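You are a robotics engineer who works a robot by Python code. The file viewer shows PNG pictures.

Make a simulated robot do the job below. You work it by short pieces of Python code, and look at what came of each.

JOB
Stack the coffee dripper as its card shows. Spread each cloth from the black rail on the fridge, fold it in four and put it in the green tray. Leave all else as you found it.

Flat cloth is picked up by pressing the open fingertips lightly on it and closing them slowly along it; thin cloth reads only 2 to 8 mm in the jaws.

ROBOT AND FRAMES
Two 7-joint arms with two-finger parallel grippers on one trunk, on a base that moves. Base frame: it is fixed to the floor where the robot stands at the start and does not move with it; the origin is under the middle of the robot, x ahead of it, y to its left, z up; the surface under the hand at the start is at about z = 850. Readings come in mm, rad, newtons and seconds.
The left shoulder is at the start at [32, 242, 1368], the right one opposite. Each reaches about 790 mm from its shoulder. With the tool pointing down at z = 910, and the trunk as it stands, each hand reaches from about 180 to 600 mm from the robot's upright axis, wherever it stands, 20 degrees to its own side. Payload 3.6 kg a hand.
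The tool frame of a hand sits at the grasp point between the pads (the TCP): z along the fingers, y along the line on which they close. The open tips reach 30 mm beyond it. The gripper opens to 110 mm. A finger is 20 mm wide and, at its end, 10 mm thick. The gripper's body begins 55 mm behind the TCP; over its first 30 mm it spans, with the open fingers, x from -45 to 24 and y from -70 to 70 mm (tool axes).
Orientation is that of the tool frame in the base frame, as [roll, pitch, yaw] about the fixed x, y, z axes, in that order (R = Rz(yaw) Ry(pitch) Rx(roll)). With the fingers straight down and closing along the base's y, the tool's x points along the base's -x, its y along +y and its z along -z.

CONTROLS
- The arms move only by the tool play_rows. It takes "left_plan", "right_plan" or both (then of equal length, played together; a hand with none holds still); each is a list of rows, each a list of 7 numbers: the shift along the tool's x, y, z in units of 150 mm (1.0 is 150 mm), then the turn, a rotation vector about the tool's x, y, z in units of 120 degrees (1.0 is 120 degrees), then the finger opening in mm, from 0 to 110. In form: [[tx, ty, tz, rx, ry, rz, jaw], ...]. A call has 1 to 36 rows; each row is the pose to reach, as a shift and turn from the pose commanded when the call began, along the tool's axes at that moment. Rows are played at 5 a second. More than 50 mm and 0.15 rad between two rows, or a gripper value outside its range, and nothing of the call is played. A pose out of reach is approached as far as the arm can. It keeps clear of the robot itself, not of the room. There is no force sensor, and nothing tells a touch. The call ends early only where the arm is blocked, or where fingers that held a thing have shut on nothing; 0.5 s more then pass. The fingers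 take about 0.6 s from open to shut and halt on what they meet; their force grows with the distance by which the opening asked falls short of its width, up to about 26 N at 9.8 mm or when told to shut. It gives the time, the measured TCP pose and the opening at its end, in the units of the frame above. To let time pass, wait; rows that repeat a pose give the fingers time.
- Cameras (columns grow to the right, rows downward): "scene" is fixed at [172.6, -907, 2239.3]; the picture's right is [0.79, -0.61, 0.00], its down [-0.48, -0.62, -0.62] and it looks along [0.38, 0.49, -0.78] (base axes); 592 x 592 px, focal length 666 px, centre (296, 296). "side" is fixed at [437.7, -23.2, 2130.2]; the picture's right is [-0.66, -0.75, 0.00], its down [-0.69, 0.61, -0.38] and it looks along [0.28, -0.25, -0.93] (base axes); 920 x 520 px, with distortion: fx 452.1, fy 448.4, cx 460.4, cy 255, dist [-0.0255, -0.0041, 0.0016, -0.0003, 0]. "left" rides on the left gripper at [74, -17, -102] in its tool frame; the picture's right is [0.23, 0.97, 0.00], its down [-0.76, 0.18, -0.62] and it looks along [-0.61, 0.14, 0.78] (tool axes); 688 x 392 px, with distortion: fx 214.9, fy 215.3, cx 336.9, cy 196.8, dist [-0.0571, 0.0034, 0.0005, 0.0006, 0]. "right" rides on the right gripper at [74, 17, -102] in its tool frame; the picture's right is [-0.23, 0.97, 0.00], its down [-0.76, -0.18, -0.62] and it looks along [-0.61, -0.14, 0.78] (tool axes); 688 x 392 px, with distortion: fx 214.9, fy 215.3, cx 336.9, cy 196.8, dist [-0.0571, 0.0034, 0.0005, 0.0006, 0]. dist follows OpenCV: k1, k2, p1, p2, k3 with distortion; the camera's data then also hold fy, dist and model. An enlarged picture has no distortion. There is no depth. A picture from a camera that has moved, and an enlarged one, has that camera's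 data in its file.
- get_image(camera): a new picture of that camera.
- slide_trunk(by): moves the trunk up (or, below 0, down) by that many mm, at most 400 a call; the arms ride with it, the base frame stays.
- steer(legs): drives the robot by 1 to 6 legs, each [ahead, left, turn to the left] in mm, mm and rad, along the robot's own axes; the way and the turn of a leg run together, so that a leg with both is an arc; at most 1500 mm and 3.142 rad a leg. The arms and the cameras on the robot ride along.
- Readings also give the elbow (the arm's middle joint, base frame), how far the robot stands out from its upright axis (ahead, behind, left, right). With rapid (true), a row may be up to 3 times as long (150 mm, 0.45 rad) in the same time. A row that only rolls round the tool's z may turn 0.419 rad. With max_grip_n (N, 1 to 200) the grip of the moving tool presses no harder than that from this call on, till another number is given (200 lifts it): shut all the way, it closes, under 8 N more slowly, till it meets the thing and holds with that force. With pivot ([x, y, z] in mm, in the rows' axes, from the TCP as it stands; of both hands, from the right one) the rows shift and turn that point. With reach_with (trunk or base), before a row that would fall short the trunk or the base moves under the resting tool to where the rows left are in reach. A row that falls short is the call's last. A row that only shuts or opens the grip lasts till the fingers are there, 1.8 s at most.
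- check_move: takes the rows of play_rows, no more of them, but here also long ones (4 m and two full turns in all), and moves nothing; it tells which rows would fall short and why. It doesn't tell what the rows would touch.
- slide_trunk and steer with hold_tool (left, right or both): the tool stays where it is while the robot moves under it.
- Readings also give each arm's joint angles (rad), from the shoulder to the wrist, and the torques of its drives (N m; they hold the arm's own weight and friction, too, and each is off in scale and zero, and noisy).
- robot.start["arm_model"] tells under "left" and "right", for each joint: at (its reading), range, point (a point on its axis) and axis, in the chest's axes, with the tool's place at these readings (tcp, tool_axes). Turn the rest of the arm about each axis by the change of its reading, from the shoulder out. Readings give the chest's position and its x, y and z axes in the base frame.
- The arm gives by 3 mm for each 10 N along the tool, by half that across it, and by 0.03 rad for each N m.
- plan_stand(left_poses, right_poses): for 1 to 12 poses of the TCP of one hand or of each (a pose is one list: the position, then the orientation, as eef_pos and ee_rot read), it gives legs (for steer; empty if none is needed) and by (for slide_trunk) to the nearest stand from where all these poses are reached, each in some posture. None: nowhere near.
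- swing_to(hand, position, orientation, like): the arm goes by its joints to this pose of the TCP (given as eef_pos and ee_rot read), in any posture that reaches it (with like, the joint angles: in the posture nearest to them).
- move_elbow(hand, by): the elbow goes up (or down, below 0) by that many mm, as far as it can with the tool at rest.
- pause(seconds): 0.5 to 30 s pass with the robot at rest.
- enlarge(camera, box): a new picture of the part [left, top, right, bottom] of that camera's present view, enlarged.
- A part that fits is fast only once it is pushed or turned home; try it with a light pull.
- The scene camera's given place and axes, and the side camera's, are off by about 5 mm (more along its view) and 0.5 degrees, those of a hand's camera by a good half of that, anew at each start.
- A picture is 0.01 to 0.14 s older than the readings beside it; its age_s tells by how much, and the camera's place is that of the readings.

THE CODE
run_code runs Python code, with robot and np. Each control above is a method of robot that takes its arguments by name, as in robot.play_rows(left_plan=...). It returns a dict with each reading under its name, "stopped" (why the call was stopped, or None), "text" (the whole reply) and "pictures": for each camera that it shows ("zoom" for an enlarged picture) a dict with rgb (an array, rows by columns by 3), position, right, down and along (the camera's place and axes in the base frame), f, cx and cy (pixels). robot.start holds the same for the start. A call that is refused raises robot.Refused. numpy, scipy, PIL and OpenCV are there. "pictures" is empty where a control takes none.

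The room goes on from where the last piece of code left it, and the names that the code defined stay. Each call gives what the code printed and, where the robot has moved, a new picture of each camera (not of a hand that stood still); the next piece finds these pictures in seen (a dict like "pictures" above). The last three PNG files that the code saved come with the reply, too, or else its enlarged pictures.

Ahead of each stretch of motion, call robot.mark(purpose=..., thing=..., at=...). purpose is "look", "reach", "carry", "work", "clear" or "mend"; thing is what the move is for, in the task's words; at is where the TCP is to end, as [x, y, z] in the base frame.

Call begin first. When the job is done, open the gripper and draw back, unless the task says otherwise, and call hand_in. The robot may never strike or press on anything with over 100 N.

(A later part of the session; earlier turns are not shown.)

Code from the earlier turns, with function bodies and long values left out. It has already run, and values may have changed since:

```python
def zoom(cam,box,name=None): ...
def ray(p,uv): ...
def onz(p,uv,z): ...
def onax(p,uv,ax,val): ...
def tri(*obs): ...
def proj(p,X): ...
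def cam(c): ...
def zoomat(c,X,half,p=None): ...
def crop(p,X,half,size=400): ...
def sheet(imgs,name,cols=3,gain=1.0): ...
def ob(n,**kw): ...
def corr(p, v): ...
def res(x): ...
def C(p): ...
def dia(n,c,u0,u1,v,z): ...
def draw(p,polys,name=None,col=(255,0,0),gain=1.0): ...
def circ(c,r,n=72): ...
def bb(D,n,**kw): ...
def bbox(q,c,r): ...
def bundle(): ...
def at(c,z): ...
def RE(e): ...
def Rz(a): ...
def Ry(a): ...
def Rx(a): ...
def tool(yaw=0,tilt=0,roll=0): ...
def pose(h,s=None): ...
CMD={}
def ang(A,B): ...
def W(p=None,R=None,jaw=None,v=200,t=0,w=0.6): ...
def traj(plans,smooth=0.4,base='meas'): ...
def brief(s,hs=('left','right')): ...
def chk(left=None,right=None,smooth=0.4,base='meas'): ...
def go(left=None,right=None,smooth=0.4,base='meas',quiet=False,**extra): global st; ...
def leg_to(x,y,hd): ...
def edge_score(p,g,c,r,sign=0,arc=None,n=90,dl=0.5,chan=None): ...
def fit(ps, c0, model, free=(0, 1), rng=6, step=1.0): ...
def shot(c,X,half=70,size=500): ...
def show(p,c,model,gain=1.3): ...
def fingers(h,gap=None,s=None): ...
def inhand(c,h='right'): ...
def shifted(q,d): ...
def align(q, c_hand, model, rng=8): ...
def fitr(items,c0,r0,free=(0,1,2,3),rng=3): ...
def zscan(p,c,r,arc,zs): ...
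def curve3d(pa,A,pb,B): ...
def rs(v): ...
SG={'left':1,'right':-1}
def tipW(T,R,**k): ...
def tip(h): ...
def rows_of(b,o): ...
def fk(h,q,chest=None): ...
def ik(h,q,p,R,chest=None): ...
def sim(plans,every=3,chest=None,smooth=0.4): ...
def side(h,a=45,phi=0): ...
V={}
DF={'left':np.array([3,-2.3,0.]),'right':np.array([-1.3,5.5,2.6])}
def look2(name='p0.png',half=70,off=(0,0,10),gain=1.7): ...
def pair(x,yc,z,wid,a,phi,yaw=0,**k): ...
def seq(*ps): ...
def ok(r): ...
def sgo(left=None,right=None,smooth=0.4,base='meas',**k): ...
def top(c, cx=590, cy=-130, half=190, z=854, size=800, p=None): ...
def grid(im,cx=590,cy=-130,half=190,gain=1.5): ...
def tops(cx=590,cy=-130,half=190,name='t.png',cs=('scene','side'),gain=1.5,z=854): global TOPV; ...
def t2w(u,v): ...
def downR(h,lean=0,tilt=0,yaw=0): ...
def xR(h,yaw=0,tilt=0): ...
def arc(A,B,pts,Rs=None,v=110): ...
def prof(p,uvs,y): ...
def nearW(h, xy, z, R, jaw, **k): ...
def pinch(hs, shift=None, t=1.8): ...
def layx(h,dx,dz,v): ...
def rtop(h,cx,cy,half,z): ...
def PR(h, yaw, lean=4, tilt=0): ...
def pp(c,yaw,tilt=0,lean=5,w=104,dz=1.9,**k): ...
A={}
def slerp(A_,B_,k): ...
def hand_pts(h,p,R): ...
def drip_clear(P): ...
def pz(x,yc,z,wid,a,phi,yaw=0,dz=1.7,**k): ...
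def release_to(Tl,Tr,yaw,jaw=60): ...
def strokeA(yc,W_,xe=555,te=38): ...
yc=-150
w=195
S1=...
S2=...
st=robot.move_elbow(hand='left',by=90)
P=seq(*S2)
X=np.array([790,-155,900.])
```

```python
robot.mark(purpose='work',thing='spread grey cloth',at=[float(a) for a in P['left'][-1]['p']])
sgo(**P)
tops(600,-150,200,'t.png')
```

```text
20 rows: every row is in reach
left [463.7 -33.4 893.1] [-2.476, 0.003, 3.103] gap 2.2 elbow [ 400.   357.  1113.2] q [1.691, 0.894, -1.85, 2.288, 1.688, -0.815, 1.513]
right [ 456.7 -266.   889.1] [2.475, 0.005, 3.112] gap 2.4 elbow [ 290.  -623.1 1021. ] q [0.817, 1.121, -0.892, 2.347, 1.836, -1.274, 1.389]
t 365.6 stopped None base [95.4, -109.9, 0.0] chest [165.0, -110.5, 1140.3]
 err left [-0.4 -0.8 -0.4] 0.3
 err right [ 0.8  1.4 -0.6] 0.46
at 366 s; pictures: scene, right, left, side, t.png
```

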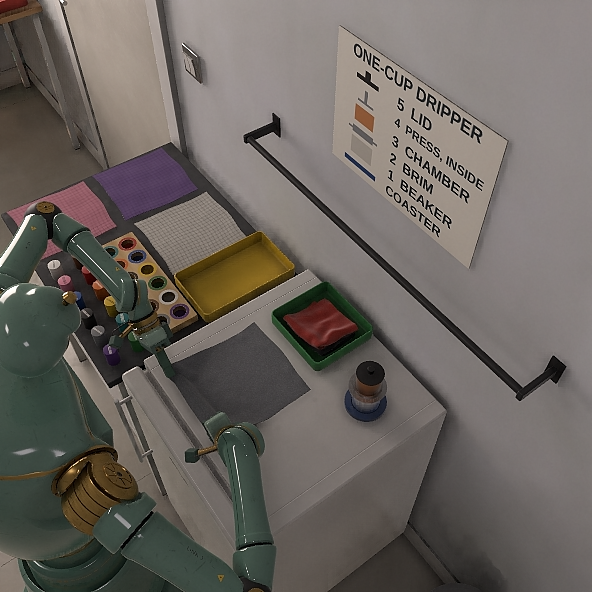

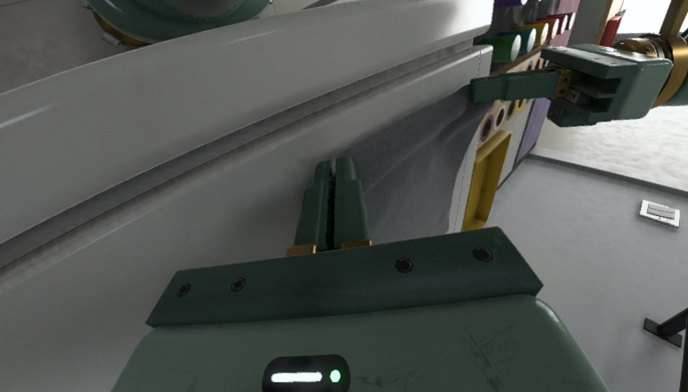

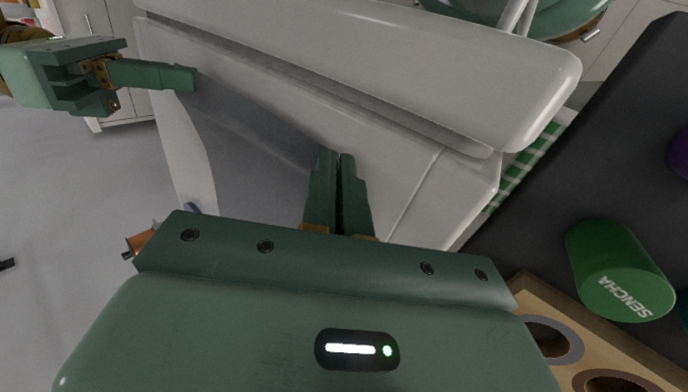

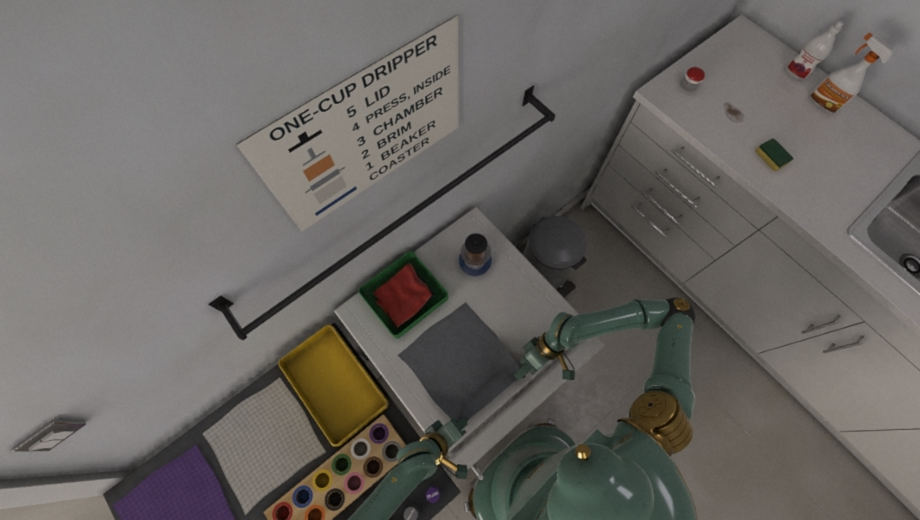

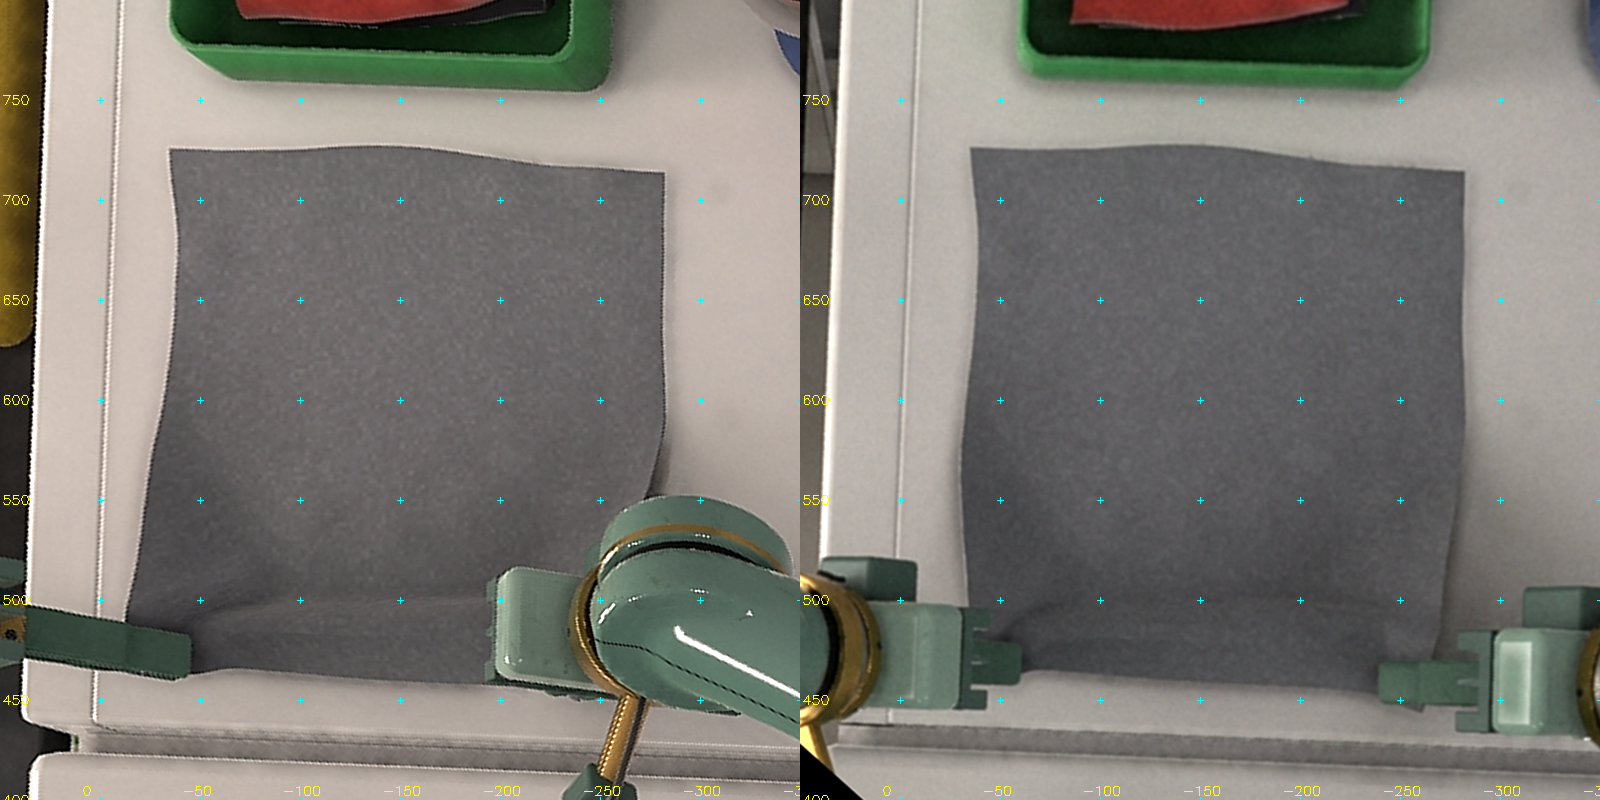

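```python
X=np.array([490,-150,860.])
sheet([shot('scene',X,150,800)['rgb'],shot('side',X,150,800)['rgb'],shot('left',X+[0,40,0],110,800)['rgb'],shot('right',X+[0,-40,0],110,800)['rgb']],'p1.png',2,2.0)
```

```text
at 366 s; pictures: p1.png
```

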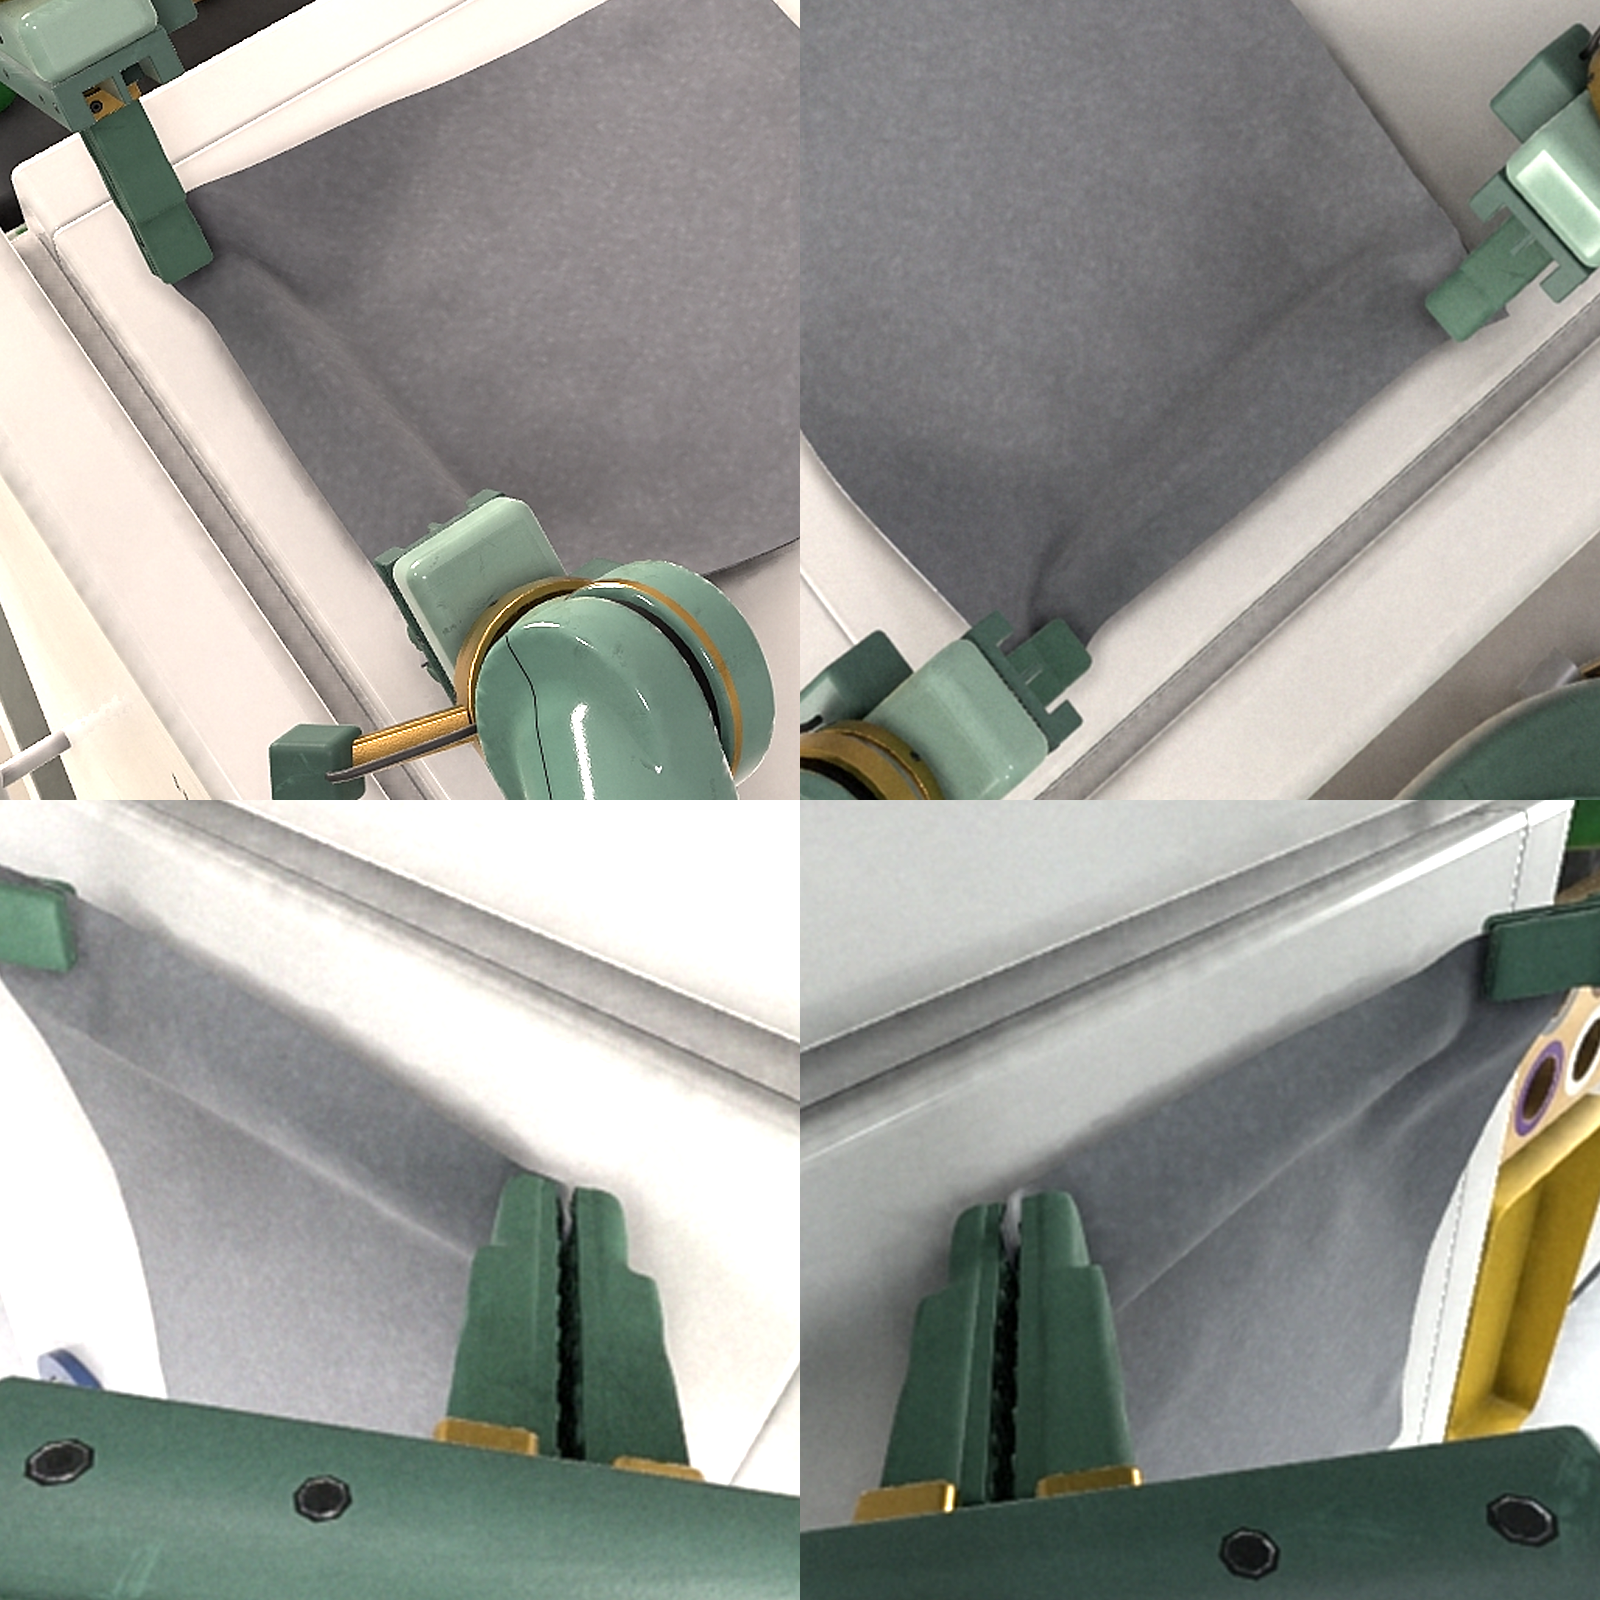

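```python
P=release_to([587,-46,892],[580,-271,888],-2.5,48)
sim(P,4)
robot.mark(purpose='clear',thing='grey cloth',at=[float(a) for a in P['left'][-1]['p']])
sgo(**P)
tops(590,-150,190,'t.png')
```

```text
l 0 [464. -33. 893.] q 1.69 0.89 -1.85 2.29 1.69 -0.81 1.51 el [ 400.  357. 1113.] wr [ 468.   84. 1043.] 
l 4 [464. -15. 912.] q 1.74 0.97 -1.84 2.31 1.81 -0.86 1.43 el [ 384.  372. 1125.] wr [ 469.  102. 1062.] 
l 8 [495.  -7. 955.] q 1.88 0.86 -1.76 2.15 2.21 -1.19 1.00 el [ 409.  349. 1157.] wr [ 518.   83. 1121.] 
l 12 [538. -23. 951.] q 1.89 0.63 -1.74 1.91 2.28 -1.46 0.63 el [ 451.  293. 1165.] wr [ 564.   28. 1132.] 
l 16 [578. -40. 932.] q 1.86 0.44 -1.74 1.74 2.19 -1.64 0.27 el [ 477.  240. 1159.] wr [ 586.  -26. 1121.] 
l 18 [587. -45. 922.] q 1.83 0.40 -1.74 1.71 2.13 -1.67 0.18 el [ 482.  228. 1153.] wr [ 587.  -38. 1112.] 
r 0 [ 457. -266.  889.] q 0.82 1.12 -0.89 2.34 1.84 -1.27 1.39 el [ 290. -623. 1021.] wr [ 453. -384. 1039.] 
r 4 [ 457. -285.  908.] q 0.84 1.19 -0.85 2.35 1.95 -1.28 1.33 el [ 281. -634. 1041.] wr [ 454. -402. 1058.] 
r 8 [ 489. -294.  951.] q 1.13 1.05 -0.89 2.21 2.25 -1.73 1.16 el [ 337. -610. 1047.] wr [ 505. -386. 1117.] 
r 12 [ 531. -287.  947.] q 1.28 0.84 -1.00 2.02 2.31 -2.08 0.89 el [ 392. -567. 1045.] wr [ 553. -341. 1128.] 
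r 16 [ 571. -277.  928.] q 1.31 0.66 -1.05 1.89 2.21 -2.32 0.56 el [ 426. -524. 1035.] wr [ 577. -291. 1117.] 
r 18 [ 580. -272.  918.] q 1.29 0.62 -1.05 1.87 2.15 -2.36 0.46 el [ 430. -512. 1027.] wr [ 580. -279. 1108.] 
19 rows: every row is in reach
left [588.1 -44.2 921.2] [-3.137, 0.033, 1.534] gap 48.0 elbow [ 481.9  228.  1153. ] q [1.834, 0.407, -1.738, 1.705, 2.135, -1.669, 0.185]
right [ 580.3 -273.5  917.5] [3.138, 0.033, -1.621] gap 47.3 elbow [ 430.  -514.9 1030. ] q [1.304, 0.628, -1.07, 1.873, 2.152, -2.339, 0.456]
t 374.7 stopped None base [95.3, -109.9, 0.0] chest [165.3, -110.4, 1140.0]
 err left [ 1.1  0.8 -0.8] 0.48
 err right [ 0.3 -1.5 -0.5] 0.44
at 375 s; pictures: scene, right, left, side, t.png
```

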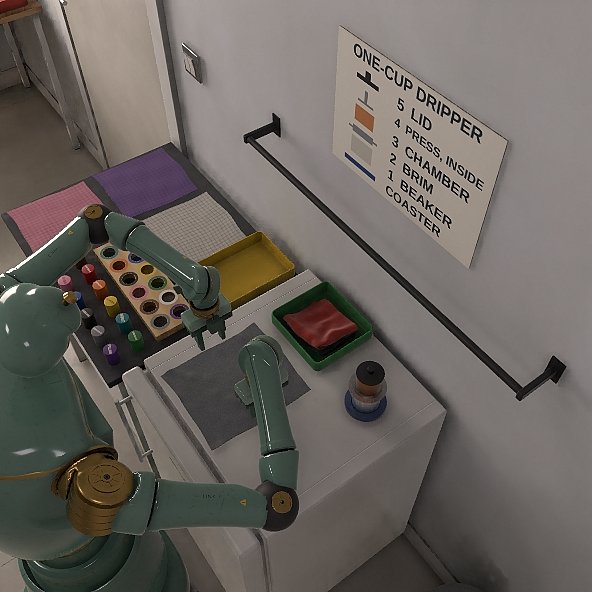

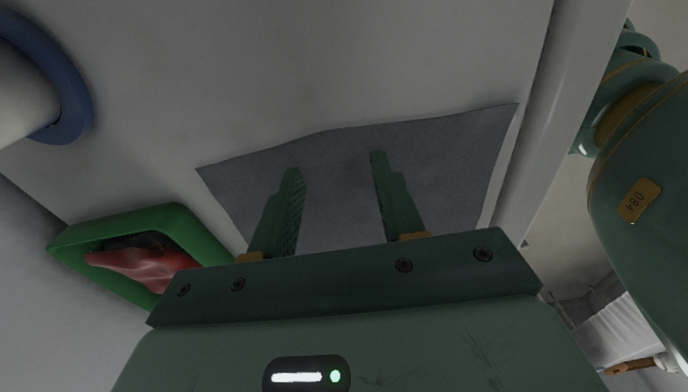

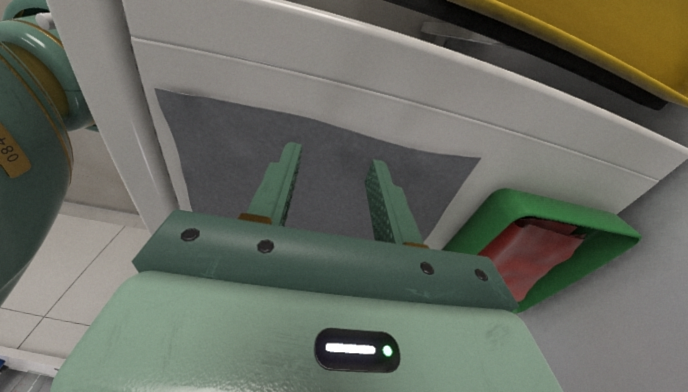

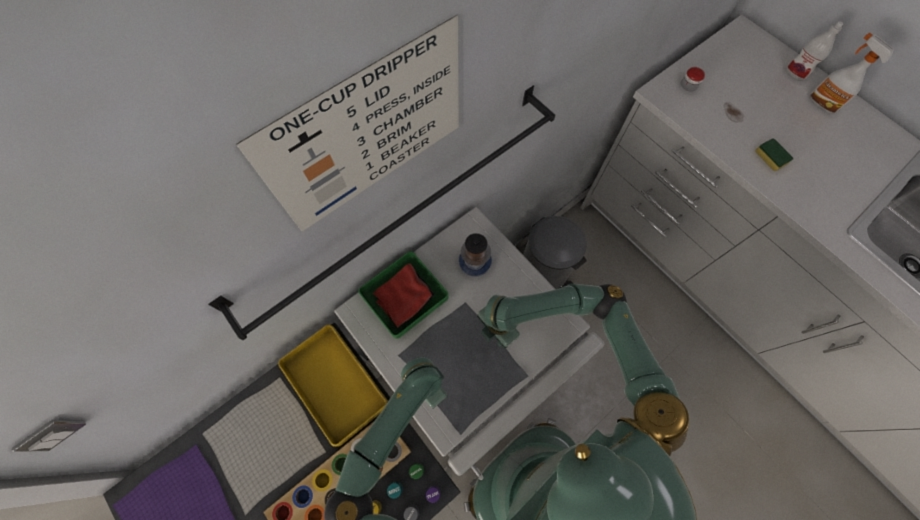

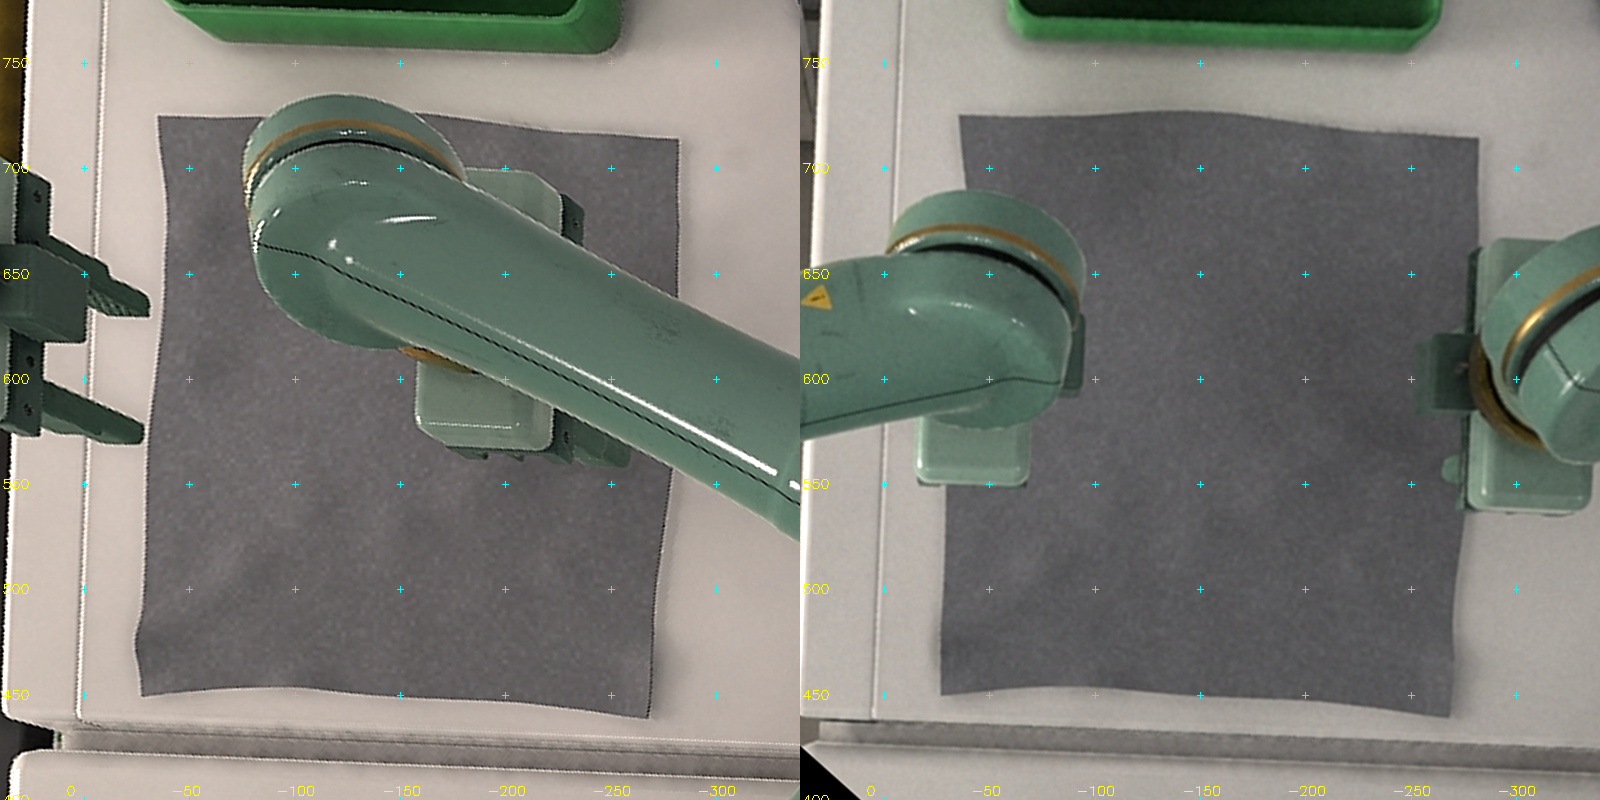

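```python
sheet([rtop('left',590,-100,160,855),rtop('right',580,-220,160,850.5)],'t.png',2)
pl=C(dict(cam('left'),cam='left')); pr=C(dict(cam('right'),cam='right'))
print([onz(pl,uv,855) for uv in ((155,89),(481,157))]); print([onz(pr,uv,850.5) for uv in ((517,103),(195,168))])
print(tip('left'),tip('right'))
```

```text
[array([449.5, -26.1, 855. ]), array([718.6, -32.6, 855. ])]
[array([ 437.4, -272. ,  850.5]), array([ 710.5, -289. ,  850.5])]
[587.9 -45.2 891.2] [ 580.2 -272.5  887.5]
at 375 s; pictures: t.png
```

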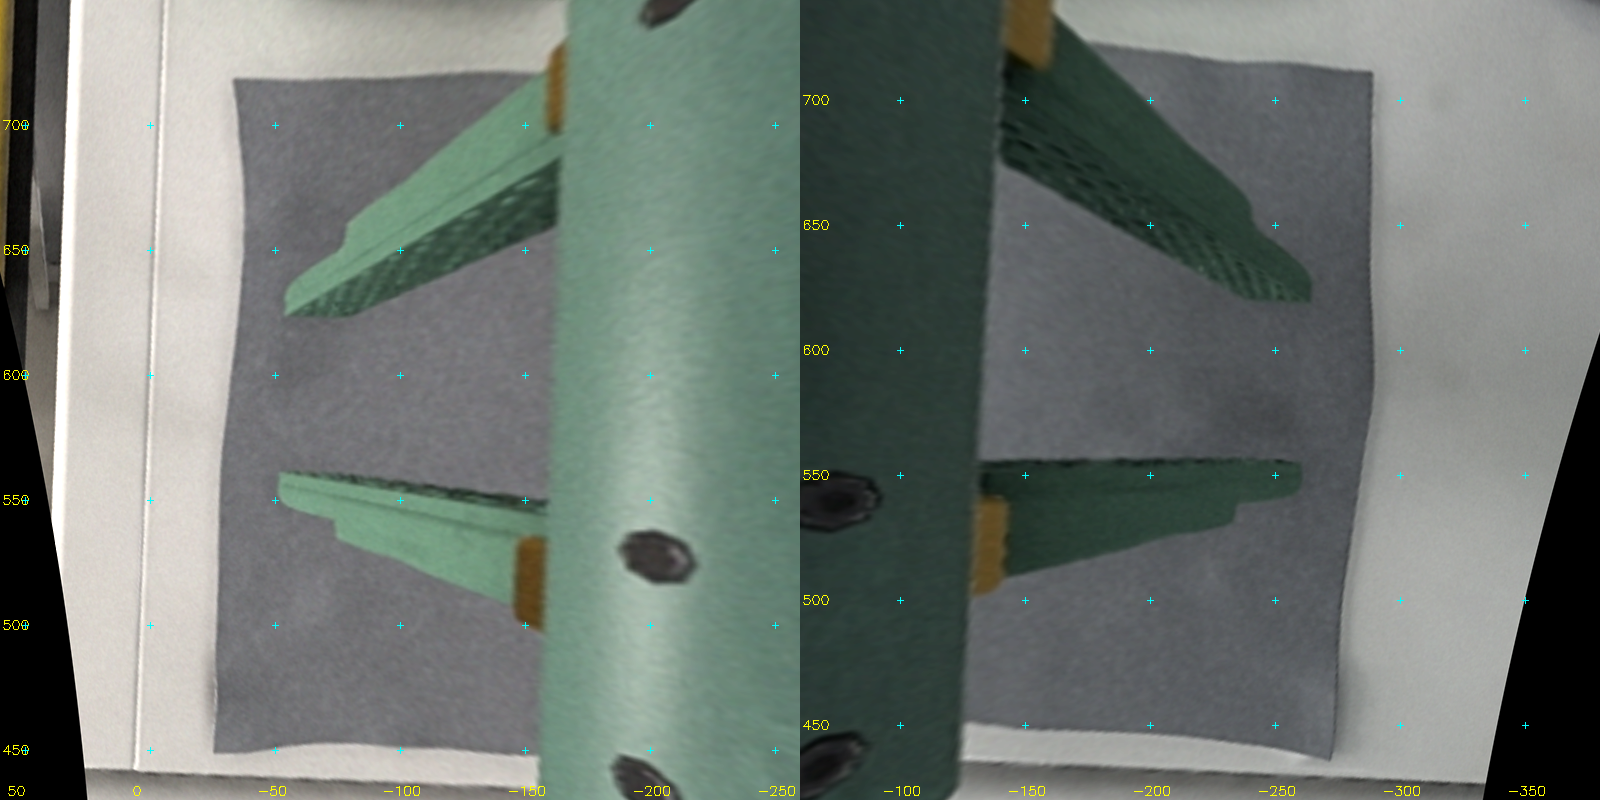

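```python
YW=-2.5
T={'left':np.array([584,-46,852.0]),'right':np.array([574,-273,847.2])}
P={h:[tipW(T[h]+[0,0,12],PR(h,YW,2),jaw=48,v=80),tipW(T[h],PR(h,YW,2),v=25)] for h in SG}
robot.mark(purpose='reach',thing='grey cloth, middle of its side edges',at=[float(a) for a in P['left'][-1]['p']])
sgo(**P)
e={h:(pose(h)[0]-CMD[h][0])[2] for h in SG}; print(e,tip('left'),tip('right'))
if all(1.5<v<4.5 for v in e.values()):
    robot.mark(purpose='work',thing='pinch grey cloth',at=[float(a) for a in CMD['left'][0]+[0,8,0]])
    go(**{h:[W(CMD[h][0]+[0,8.4,0],jaw=0,t=1.4)] for h in SG},smooth=0,base='cmd')
look2('p0.png',80,(0,0,5),1.9)
```

```text
7 rows: every row is in reach
left [583.7 -44.7 883.8] [3.138, 0.038, 1.526] gap 48.0 elbow [ 481.9  228.  1128. ] q [1.752, 0.407, -1.754, 1.712, 2.023, -1.609, 0.171]
right [ 573.8 -274.1  879.1] [-3.14, 0.04, -1.615] gap 47.3 elbow [ 414.  -512.   995.9] q [1.159, 0.616, -1.012, 1.883, 2.014, -2.313, 0.391]
t 376.3 stopped None base [95.4, -109.9, 0.0] chest [164.8, -110.5, 1140.2]
 err left [-0.3  0.3  1.8] 0.28
 err right [-0.2 -0.1  1.9] 0.31
{'left': np.float64(1.8182751894266858), 'right': np.float64(1.9182751894271632)} [583.8 -45.8 853.8] [ 573.9 -272.9  849.1]
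left [583.3 -37.  883.8] [3.136, 0.04, 1.522] gap 2.4 elbow [ 479.  236. 1128.] q [1.752, 0.433, -1.754, 1.73, 2.016, -1.607, 0.159]
right [ 574.  -266.4  878.7] [-3.14, 0.035, -1.618] gap 2.6 elbow [ 419.1 -507.   997. ] q [1.173, 0.597, -1.03, 1.876, 2.012, -2.314, 0.414]
t 378.1 stopped None base [95.4, -109.9, 0.0] chest [164.8, -110.9, 1140.1]
 err left [-0.7 -0.4  1.8] 0.52
 err right [ 0.  -0.8  1.5] 0.23
at 378 s; pictures: scene, right, left, side, p0.png
```

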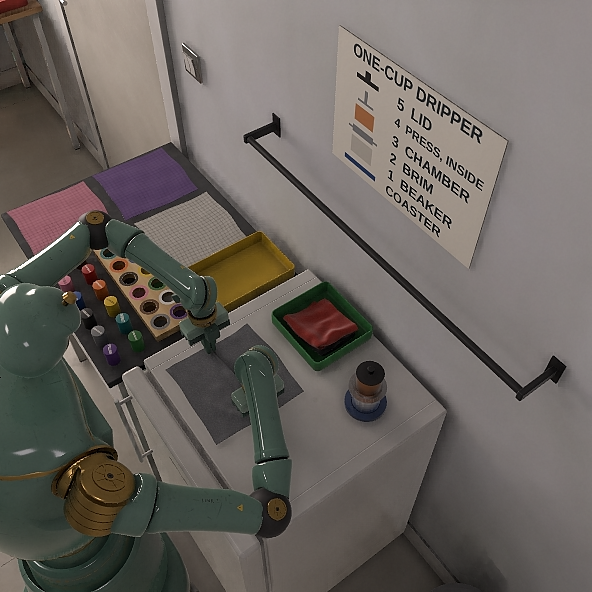

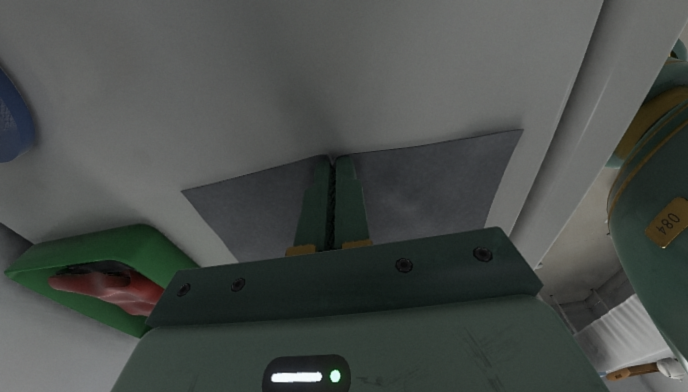

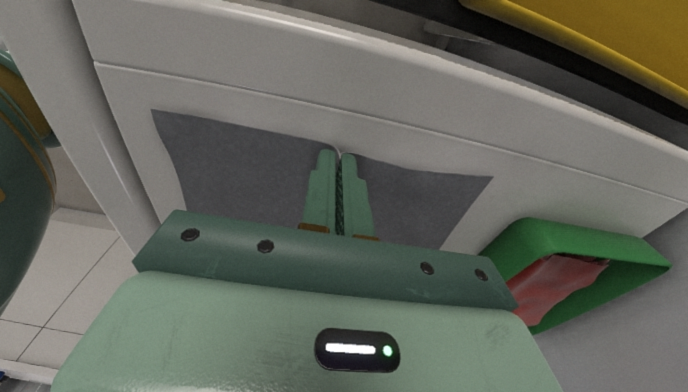

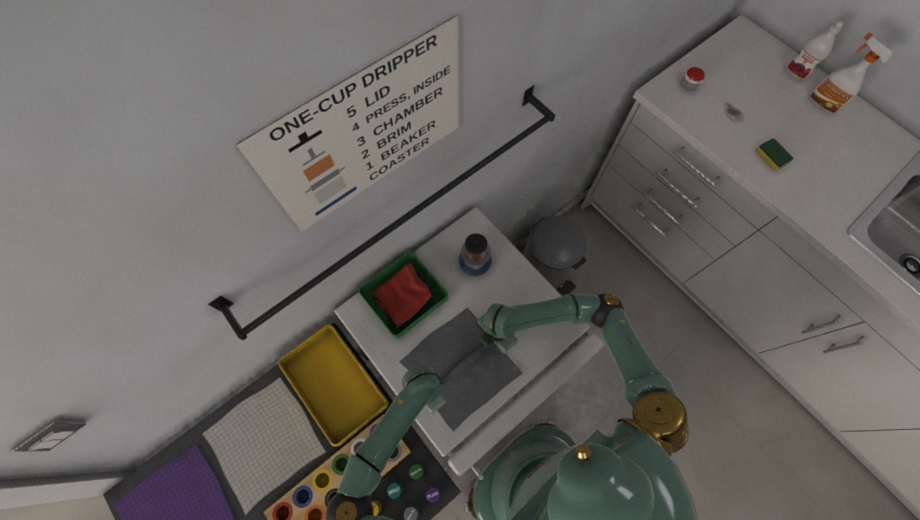

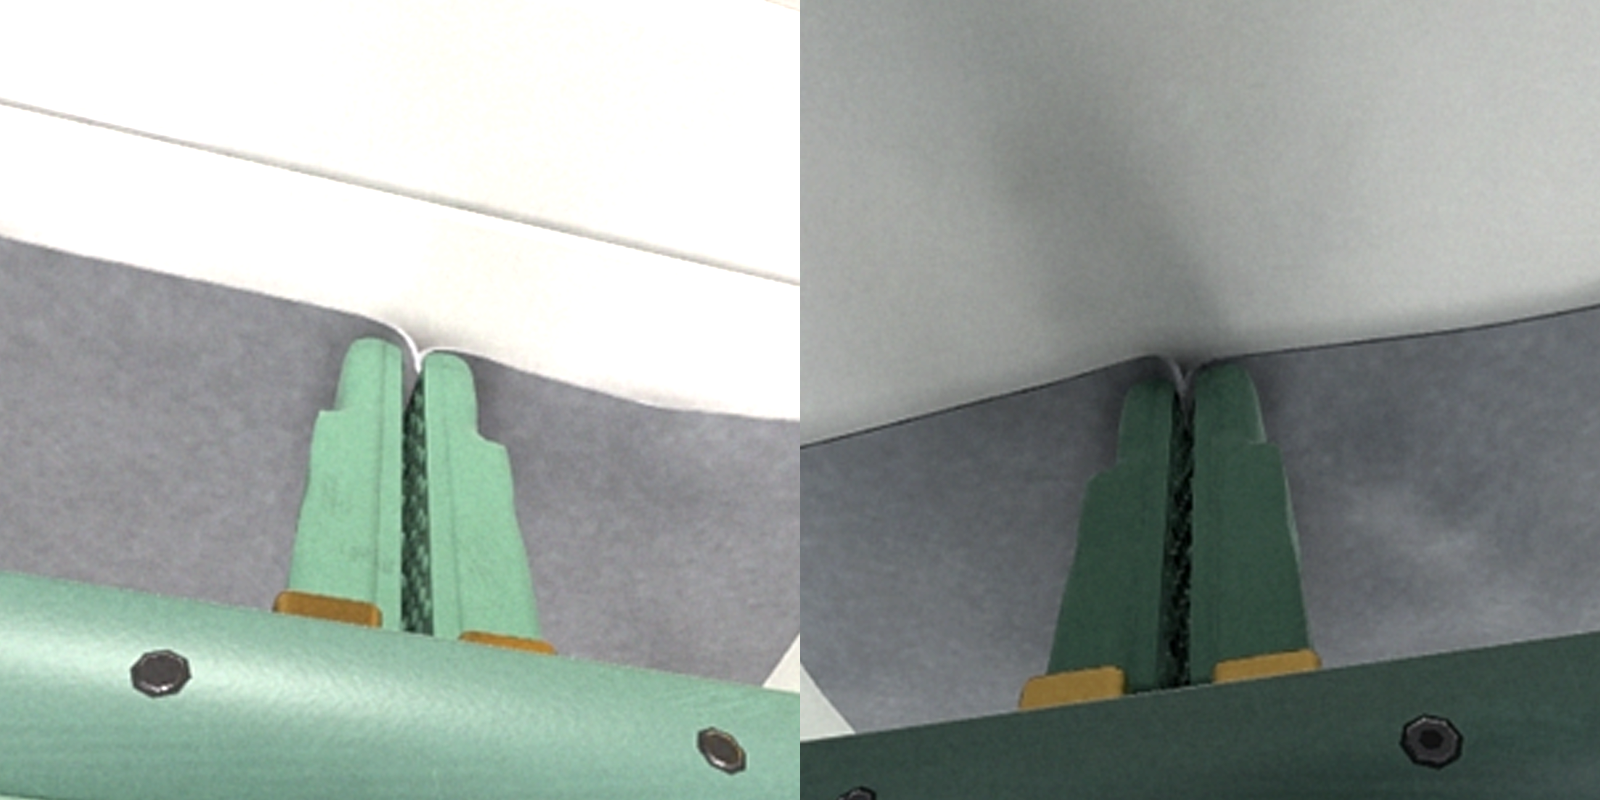

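```python
sheet([rtop('left',590,-100,160,854.5),rtop('right',580,-220,160,850)],'t.png',2)
tops(590,-150,190,'t2.png')
print(tip('left'),tip('right'))
```

```text
[583.4 -38.2 853.8] [ 574.1 -265.4  848.7]
at 378 s; pictures: t.png, t2.png
```

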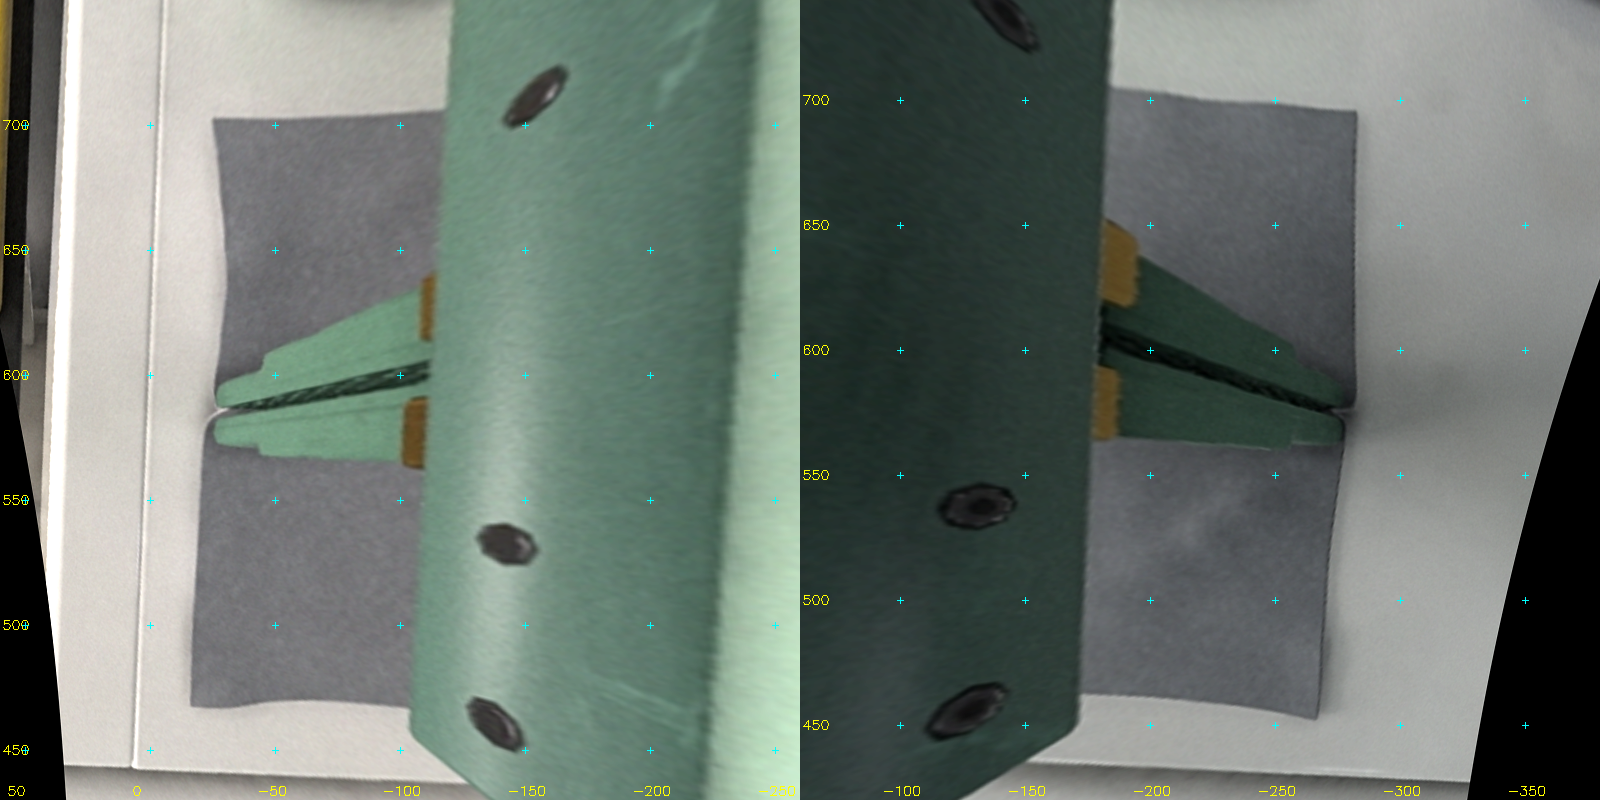

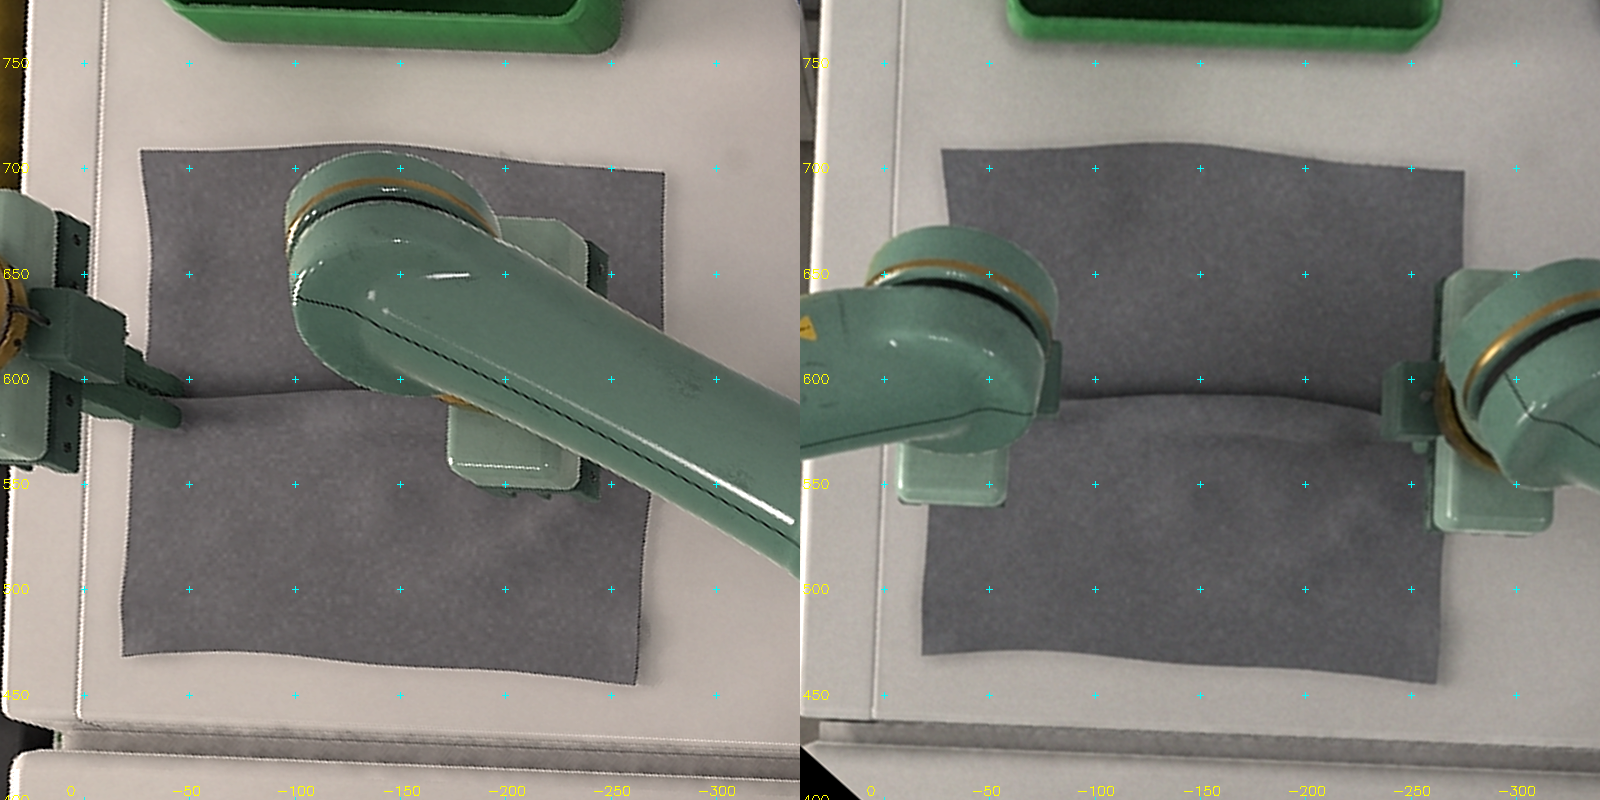

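```python
W_=227.5; yc=-142
L=[pp([579,-152,900],-2.4,0,2,W_,2.4,v=80),pp([582,-151,960],-2.4,6,2.3,W_,2.2,v=120),pp([605,-149,1000],-2.3,20,2.6,W_,2,v=120),pp([655,-145,1012],-2.1,38,3,W_,2,v=130)]
SA=strokeA(yc,W_)
Pall={h:[p[h] for p in L]+SA[h] for h in SG}
print(drip_clear(Pall)); sim(Pall,5); r=chk(**Pall)
P={h:Pall[h][:5] for h in SG}
if ok(r):
    robot.mark(purpose='work',thing='fold grey cloth in two',at=[float(a) for a in P['left'][-1]['p']])
    go(**P)
    X=np.array([712,yc,950.])
    for c in ('scene','side'): A[c,'H']=shot(c,X,170,800)
    for h in SG: V[h]=shot(h,X+[0,SG[h]*60,0],130,800)
    sheet([A['scene','H']['rgb'],A['side','H']['rgb'],V['left']['rgb'],V['right']['rgb']],'p1.png',2,1.6)
```

```text
{'left': 291, 'right': 86}
l 0 [583. -37. 888.] q 1.76 0.43 -1.75 1.73 2.03 -1.61 0.16 el [ 479.  236. 1130.] wr [ 583.  -30. 1078.] 
l 5 [584. -36. 975.] q 1.95 0.46 -1.71 1.80 2.18 -1.70 0.24 el [ 472.  243. 1186.] wr [ 570.  -28. 1164.] 
l 10 [ 633.  -30. 1036.] q 2.02 0.53 -1.68 1.99 1.68 -1.64 0.38 el [ 459.  265. 1205.] wr [ 526.  -16. 1193.] 
l 15 [ 751.  -26. 1035.] q 1.88 0.47 -1.67 1.69 1.19 -1.40 0.20 el [ 474.  246. 1166.] wr [ 602.  -13. 1152.] 
l 20 [715. -26. 990.] q 1.81 0.50 -1.71 1.83 1.10 -1.47 0.36 el [ 471.  256. 1145.] wr [ 568.  -14. 1109.] 
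l 25 [606. -26. 925.] q 1.73 0.56 -1.80 2.16 1.15 -1.67 0.65 el [ 463.  272. 1121.] wr [ 477.  -12. 1063.] 
l 29 [541. -26. 902.] q 1.70 0.54 -1.85 2.32 1.23 -1.81 0.84 el [ 464.  268. 1112.] wr [ 424.  -12. 1051.] 
r 0 [ 574. -266.  883.] q 1.18 0.60 -1.03 1.87 2.03 -2.32 0.42 el [ 420. -507. 1000.] wr [ 574. -273. 1073.] 
r 5 [ 574. -266.  970.] q 1.43 0.64 -1.08 1.95 2.25 -2.38 0.57 el [ 440. -518. 1063.] wr [ 560. -273. 1159.] 
r 10 [ 624. -260. 1032.] q 1.36 0.59 -0.91 2.11 1.77 -2.39 0.48 el [ 441. -506. 1046.] wr [ 517. -266. 1189.] 
r 15 [ 746. -257. 1031.] q 1.24 0.44 -0.82 1.79 1.01 -1.84 -0.15 el [ 446. -467. 1008.] wr [ 597. -264. 1148.] 
r 20 [ 711. -257.  986.] q 1.11 0.50 -0.84 1.93 0.95 -1.85 -0.08 el [ 421. -483.  979.] wr [ 564. -264. 1105.] 
r 25 [ 598. -257.  921.] q 0.88 0.58 -0.88 2.26 1.06 -2.13 0.23 el [ 371. -506.  937.] wr [ 469. -262. 1060.] 
r 29 [ 533. -257.  898.] q 0.76 0.61 -0.91 2.43 1.16 -2.32 0.42 el [ 344. -513.  920.] wr [ 416. -262. 1047.] 
30 rows: every row is in reach
left [ 693.2  -25.8 1029.9] [2.236, 0.026, 1.498] gap 2.4 elbow [ 464.8  265.1 1175. ] q [1.913, 0.534, -1.71, 1.943, 1.21, -1.538, 0.4]
right [ 683.9 -255.2 1026.9] [-2.234, 0.033, -1.56] gap 2.4 elbow [ 429.8 -486.1  996. ] q [1.173, 0.511, -0.831, 2.053, 1.107, -2.063, 0.082]
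t 381.7 stopped None base [95.4, -109.9, 0.0] chest [165.3, -110.8, 1140.5]
 err left [ 0.8  0.1 -2.5] 0.43
 err right [-0.5  1.2 -1.5] 0.26
at 383 s; pictures: scene, right, left, side, p1.png
```

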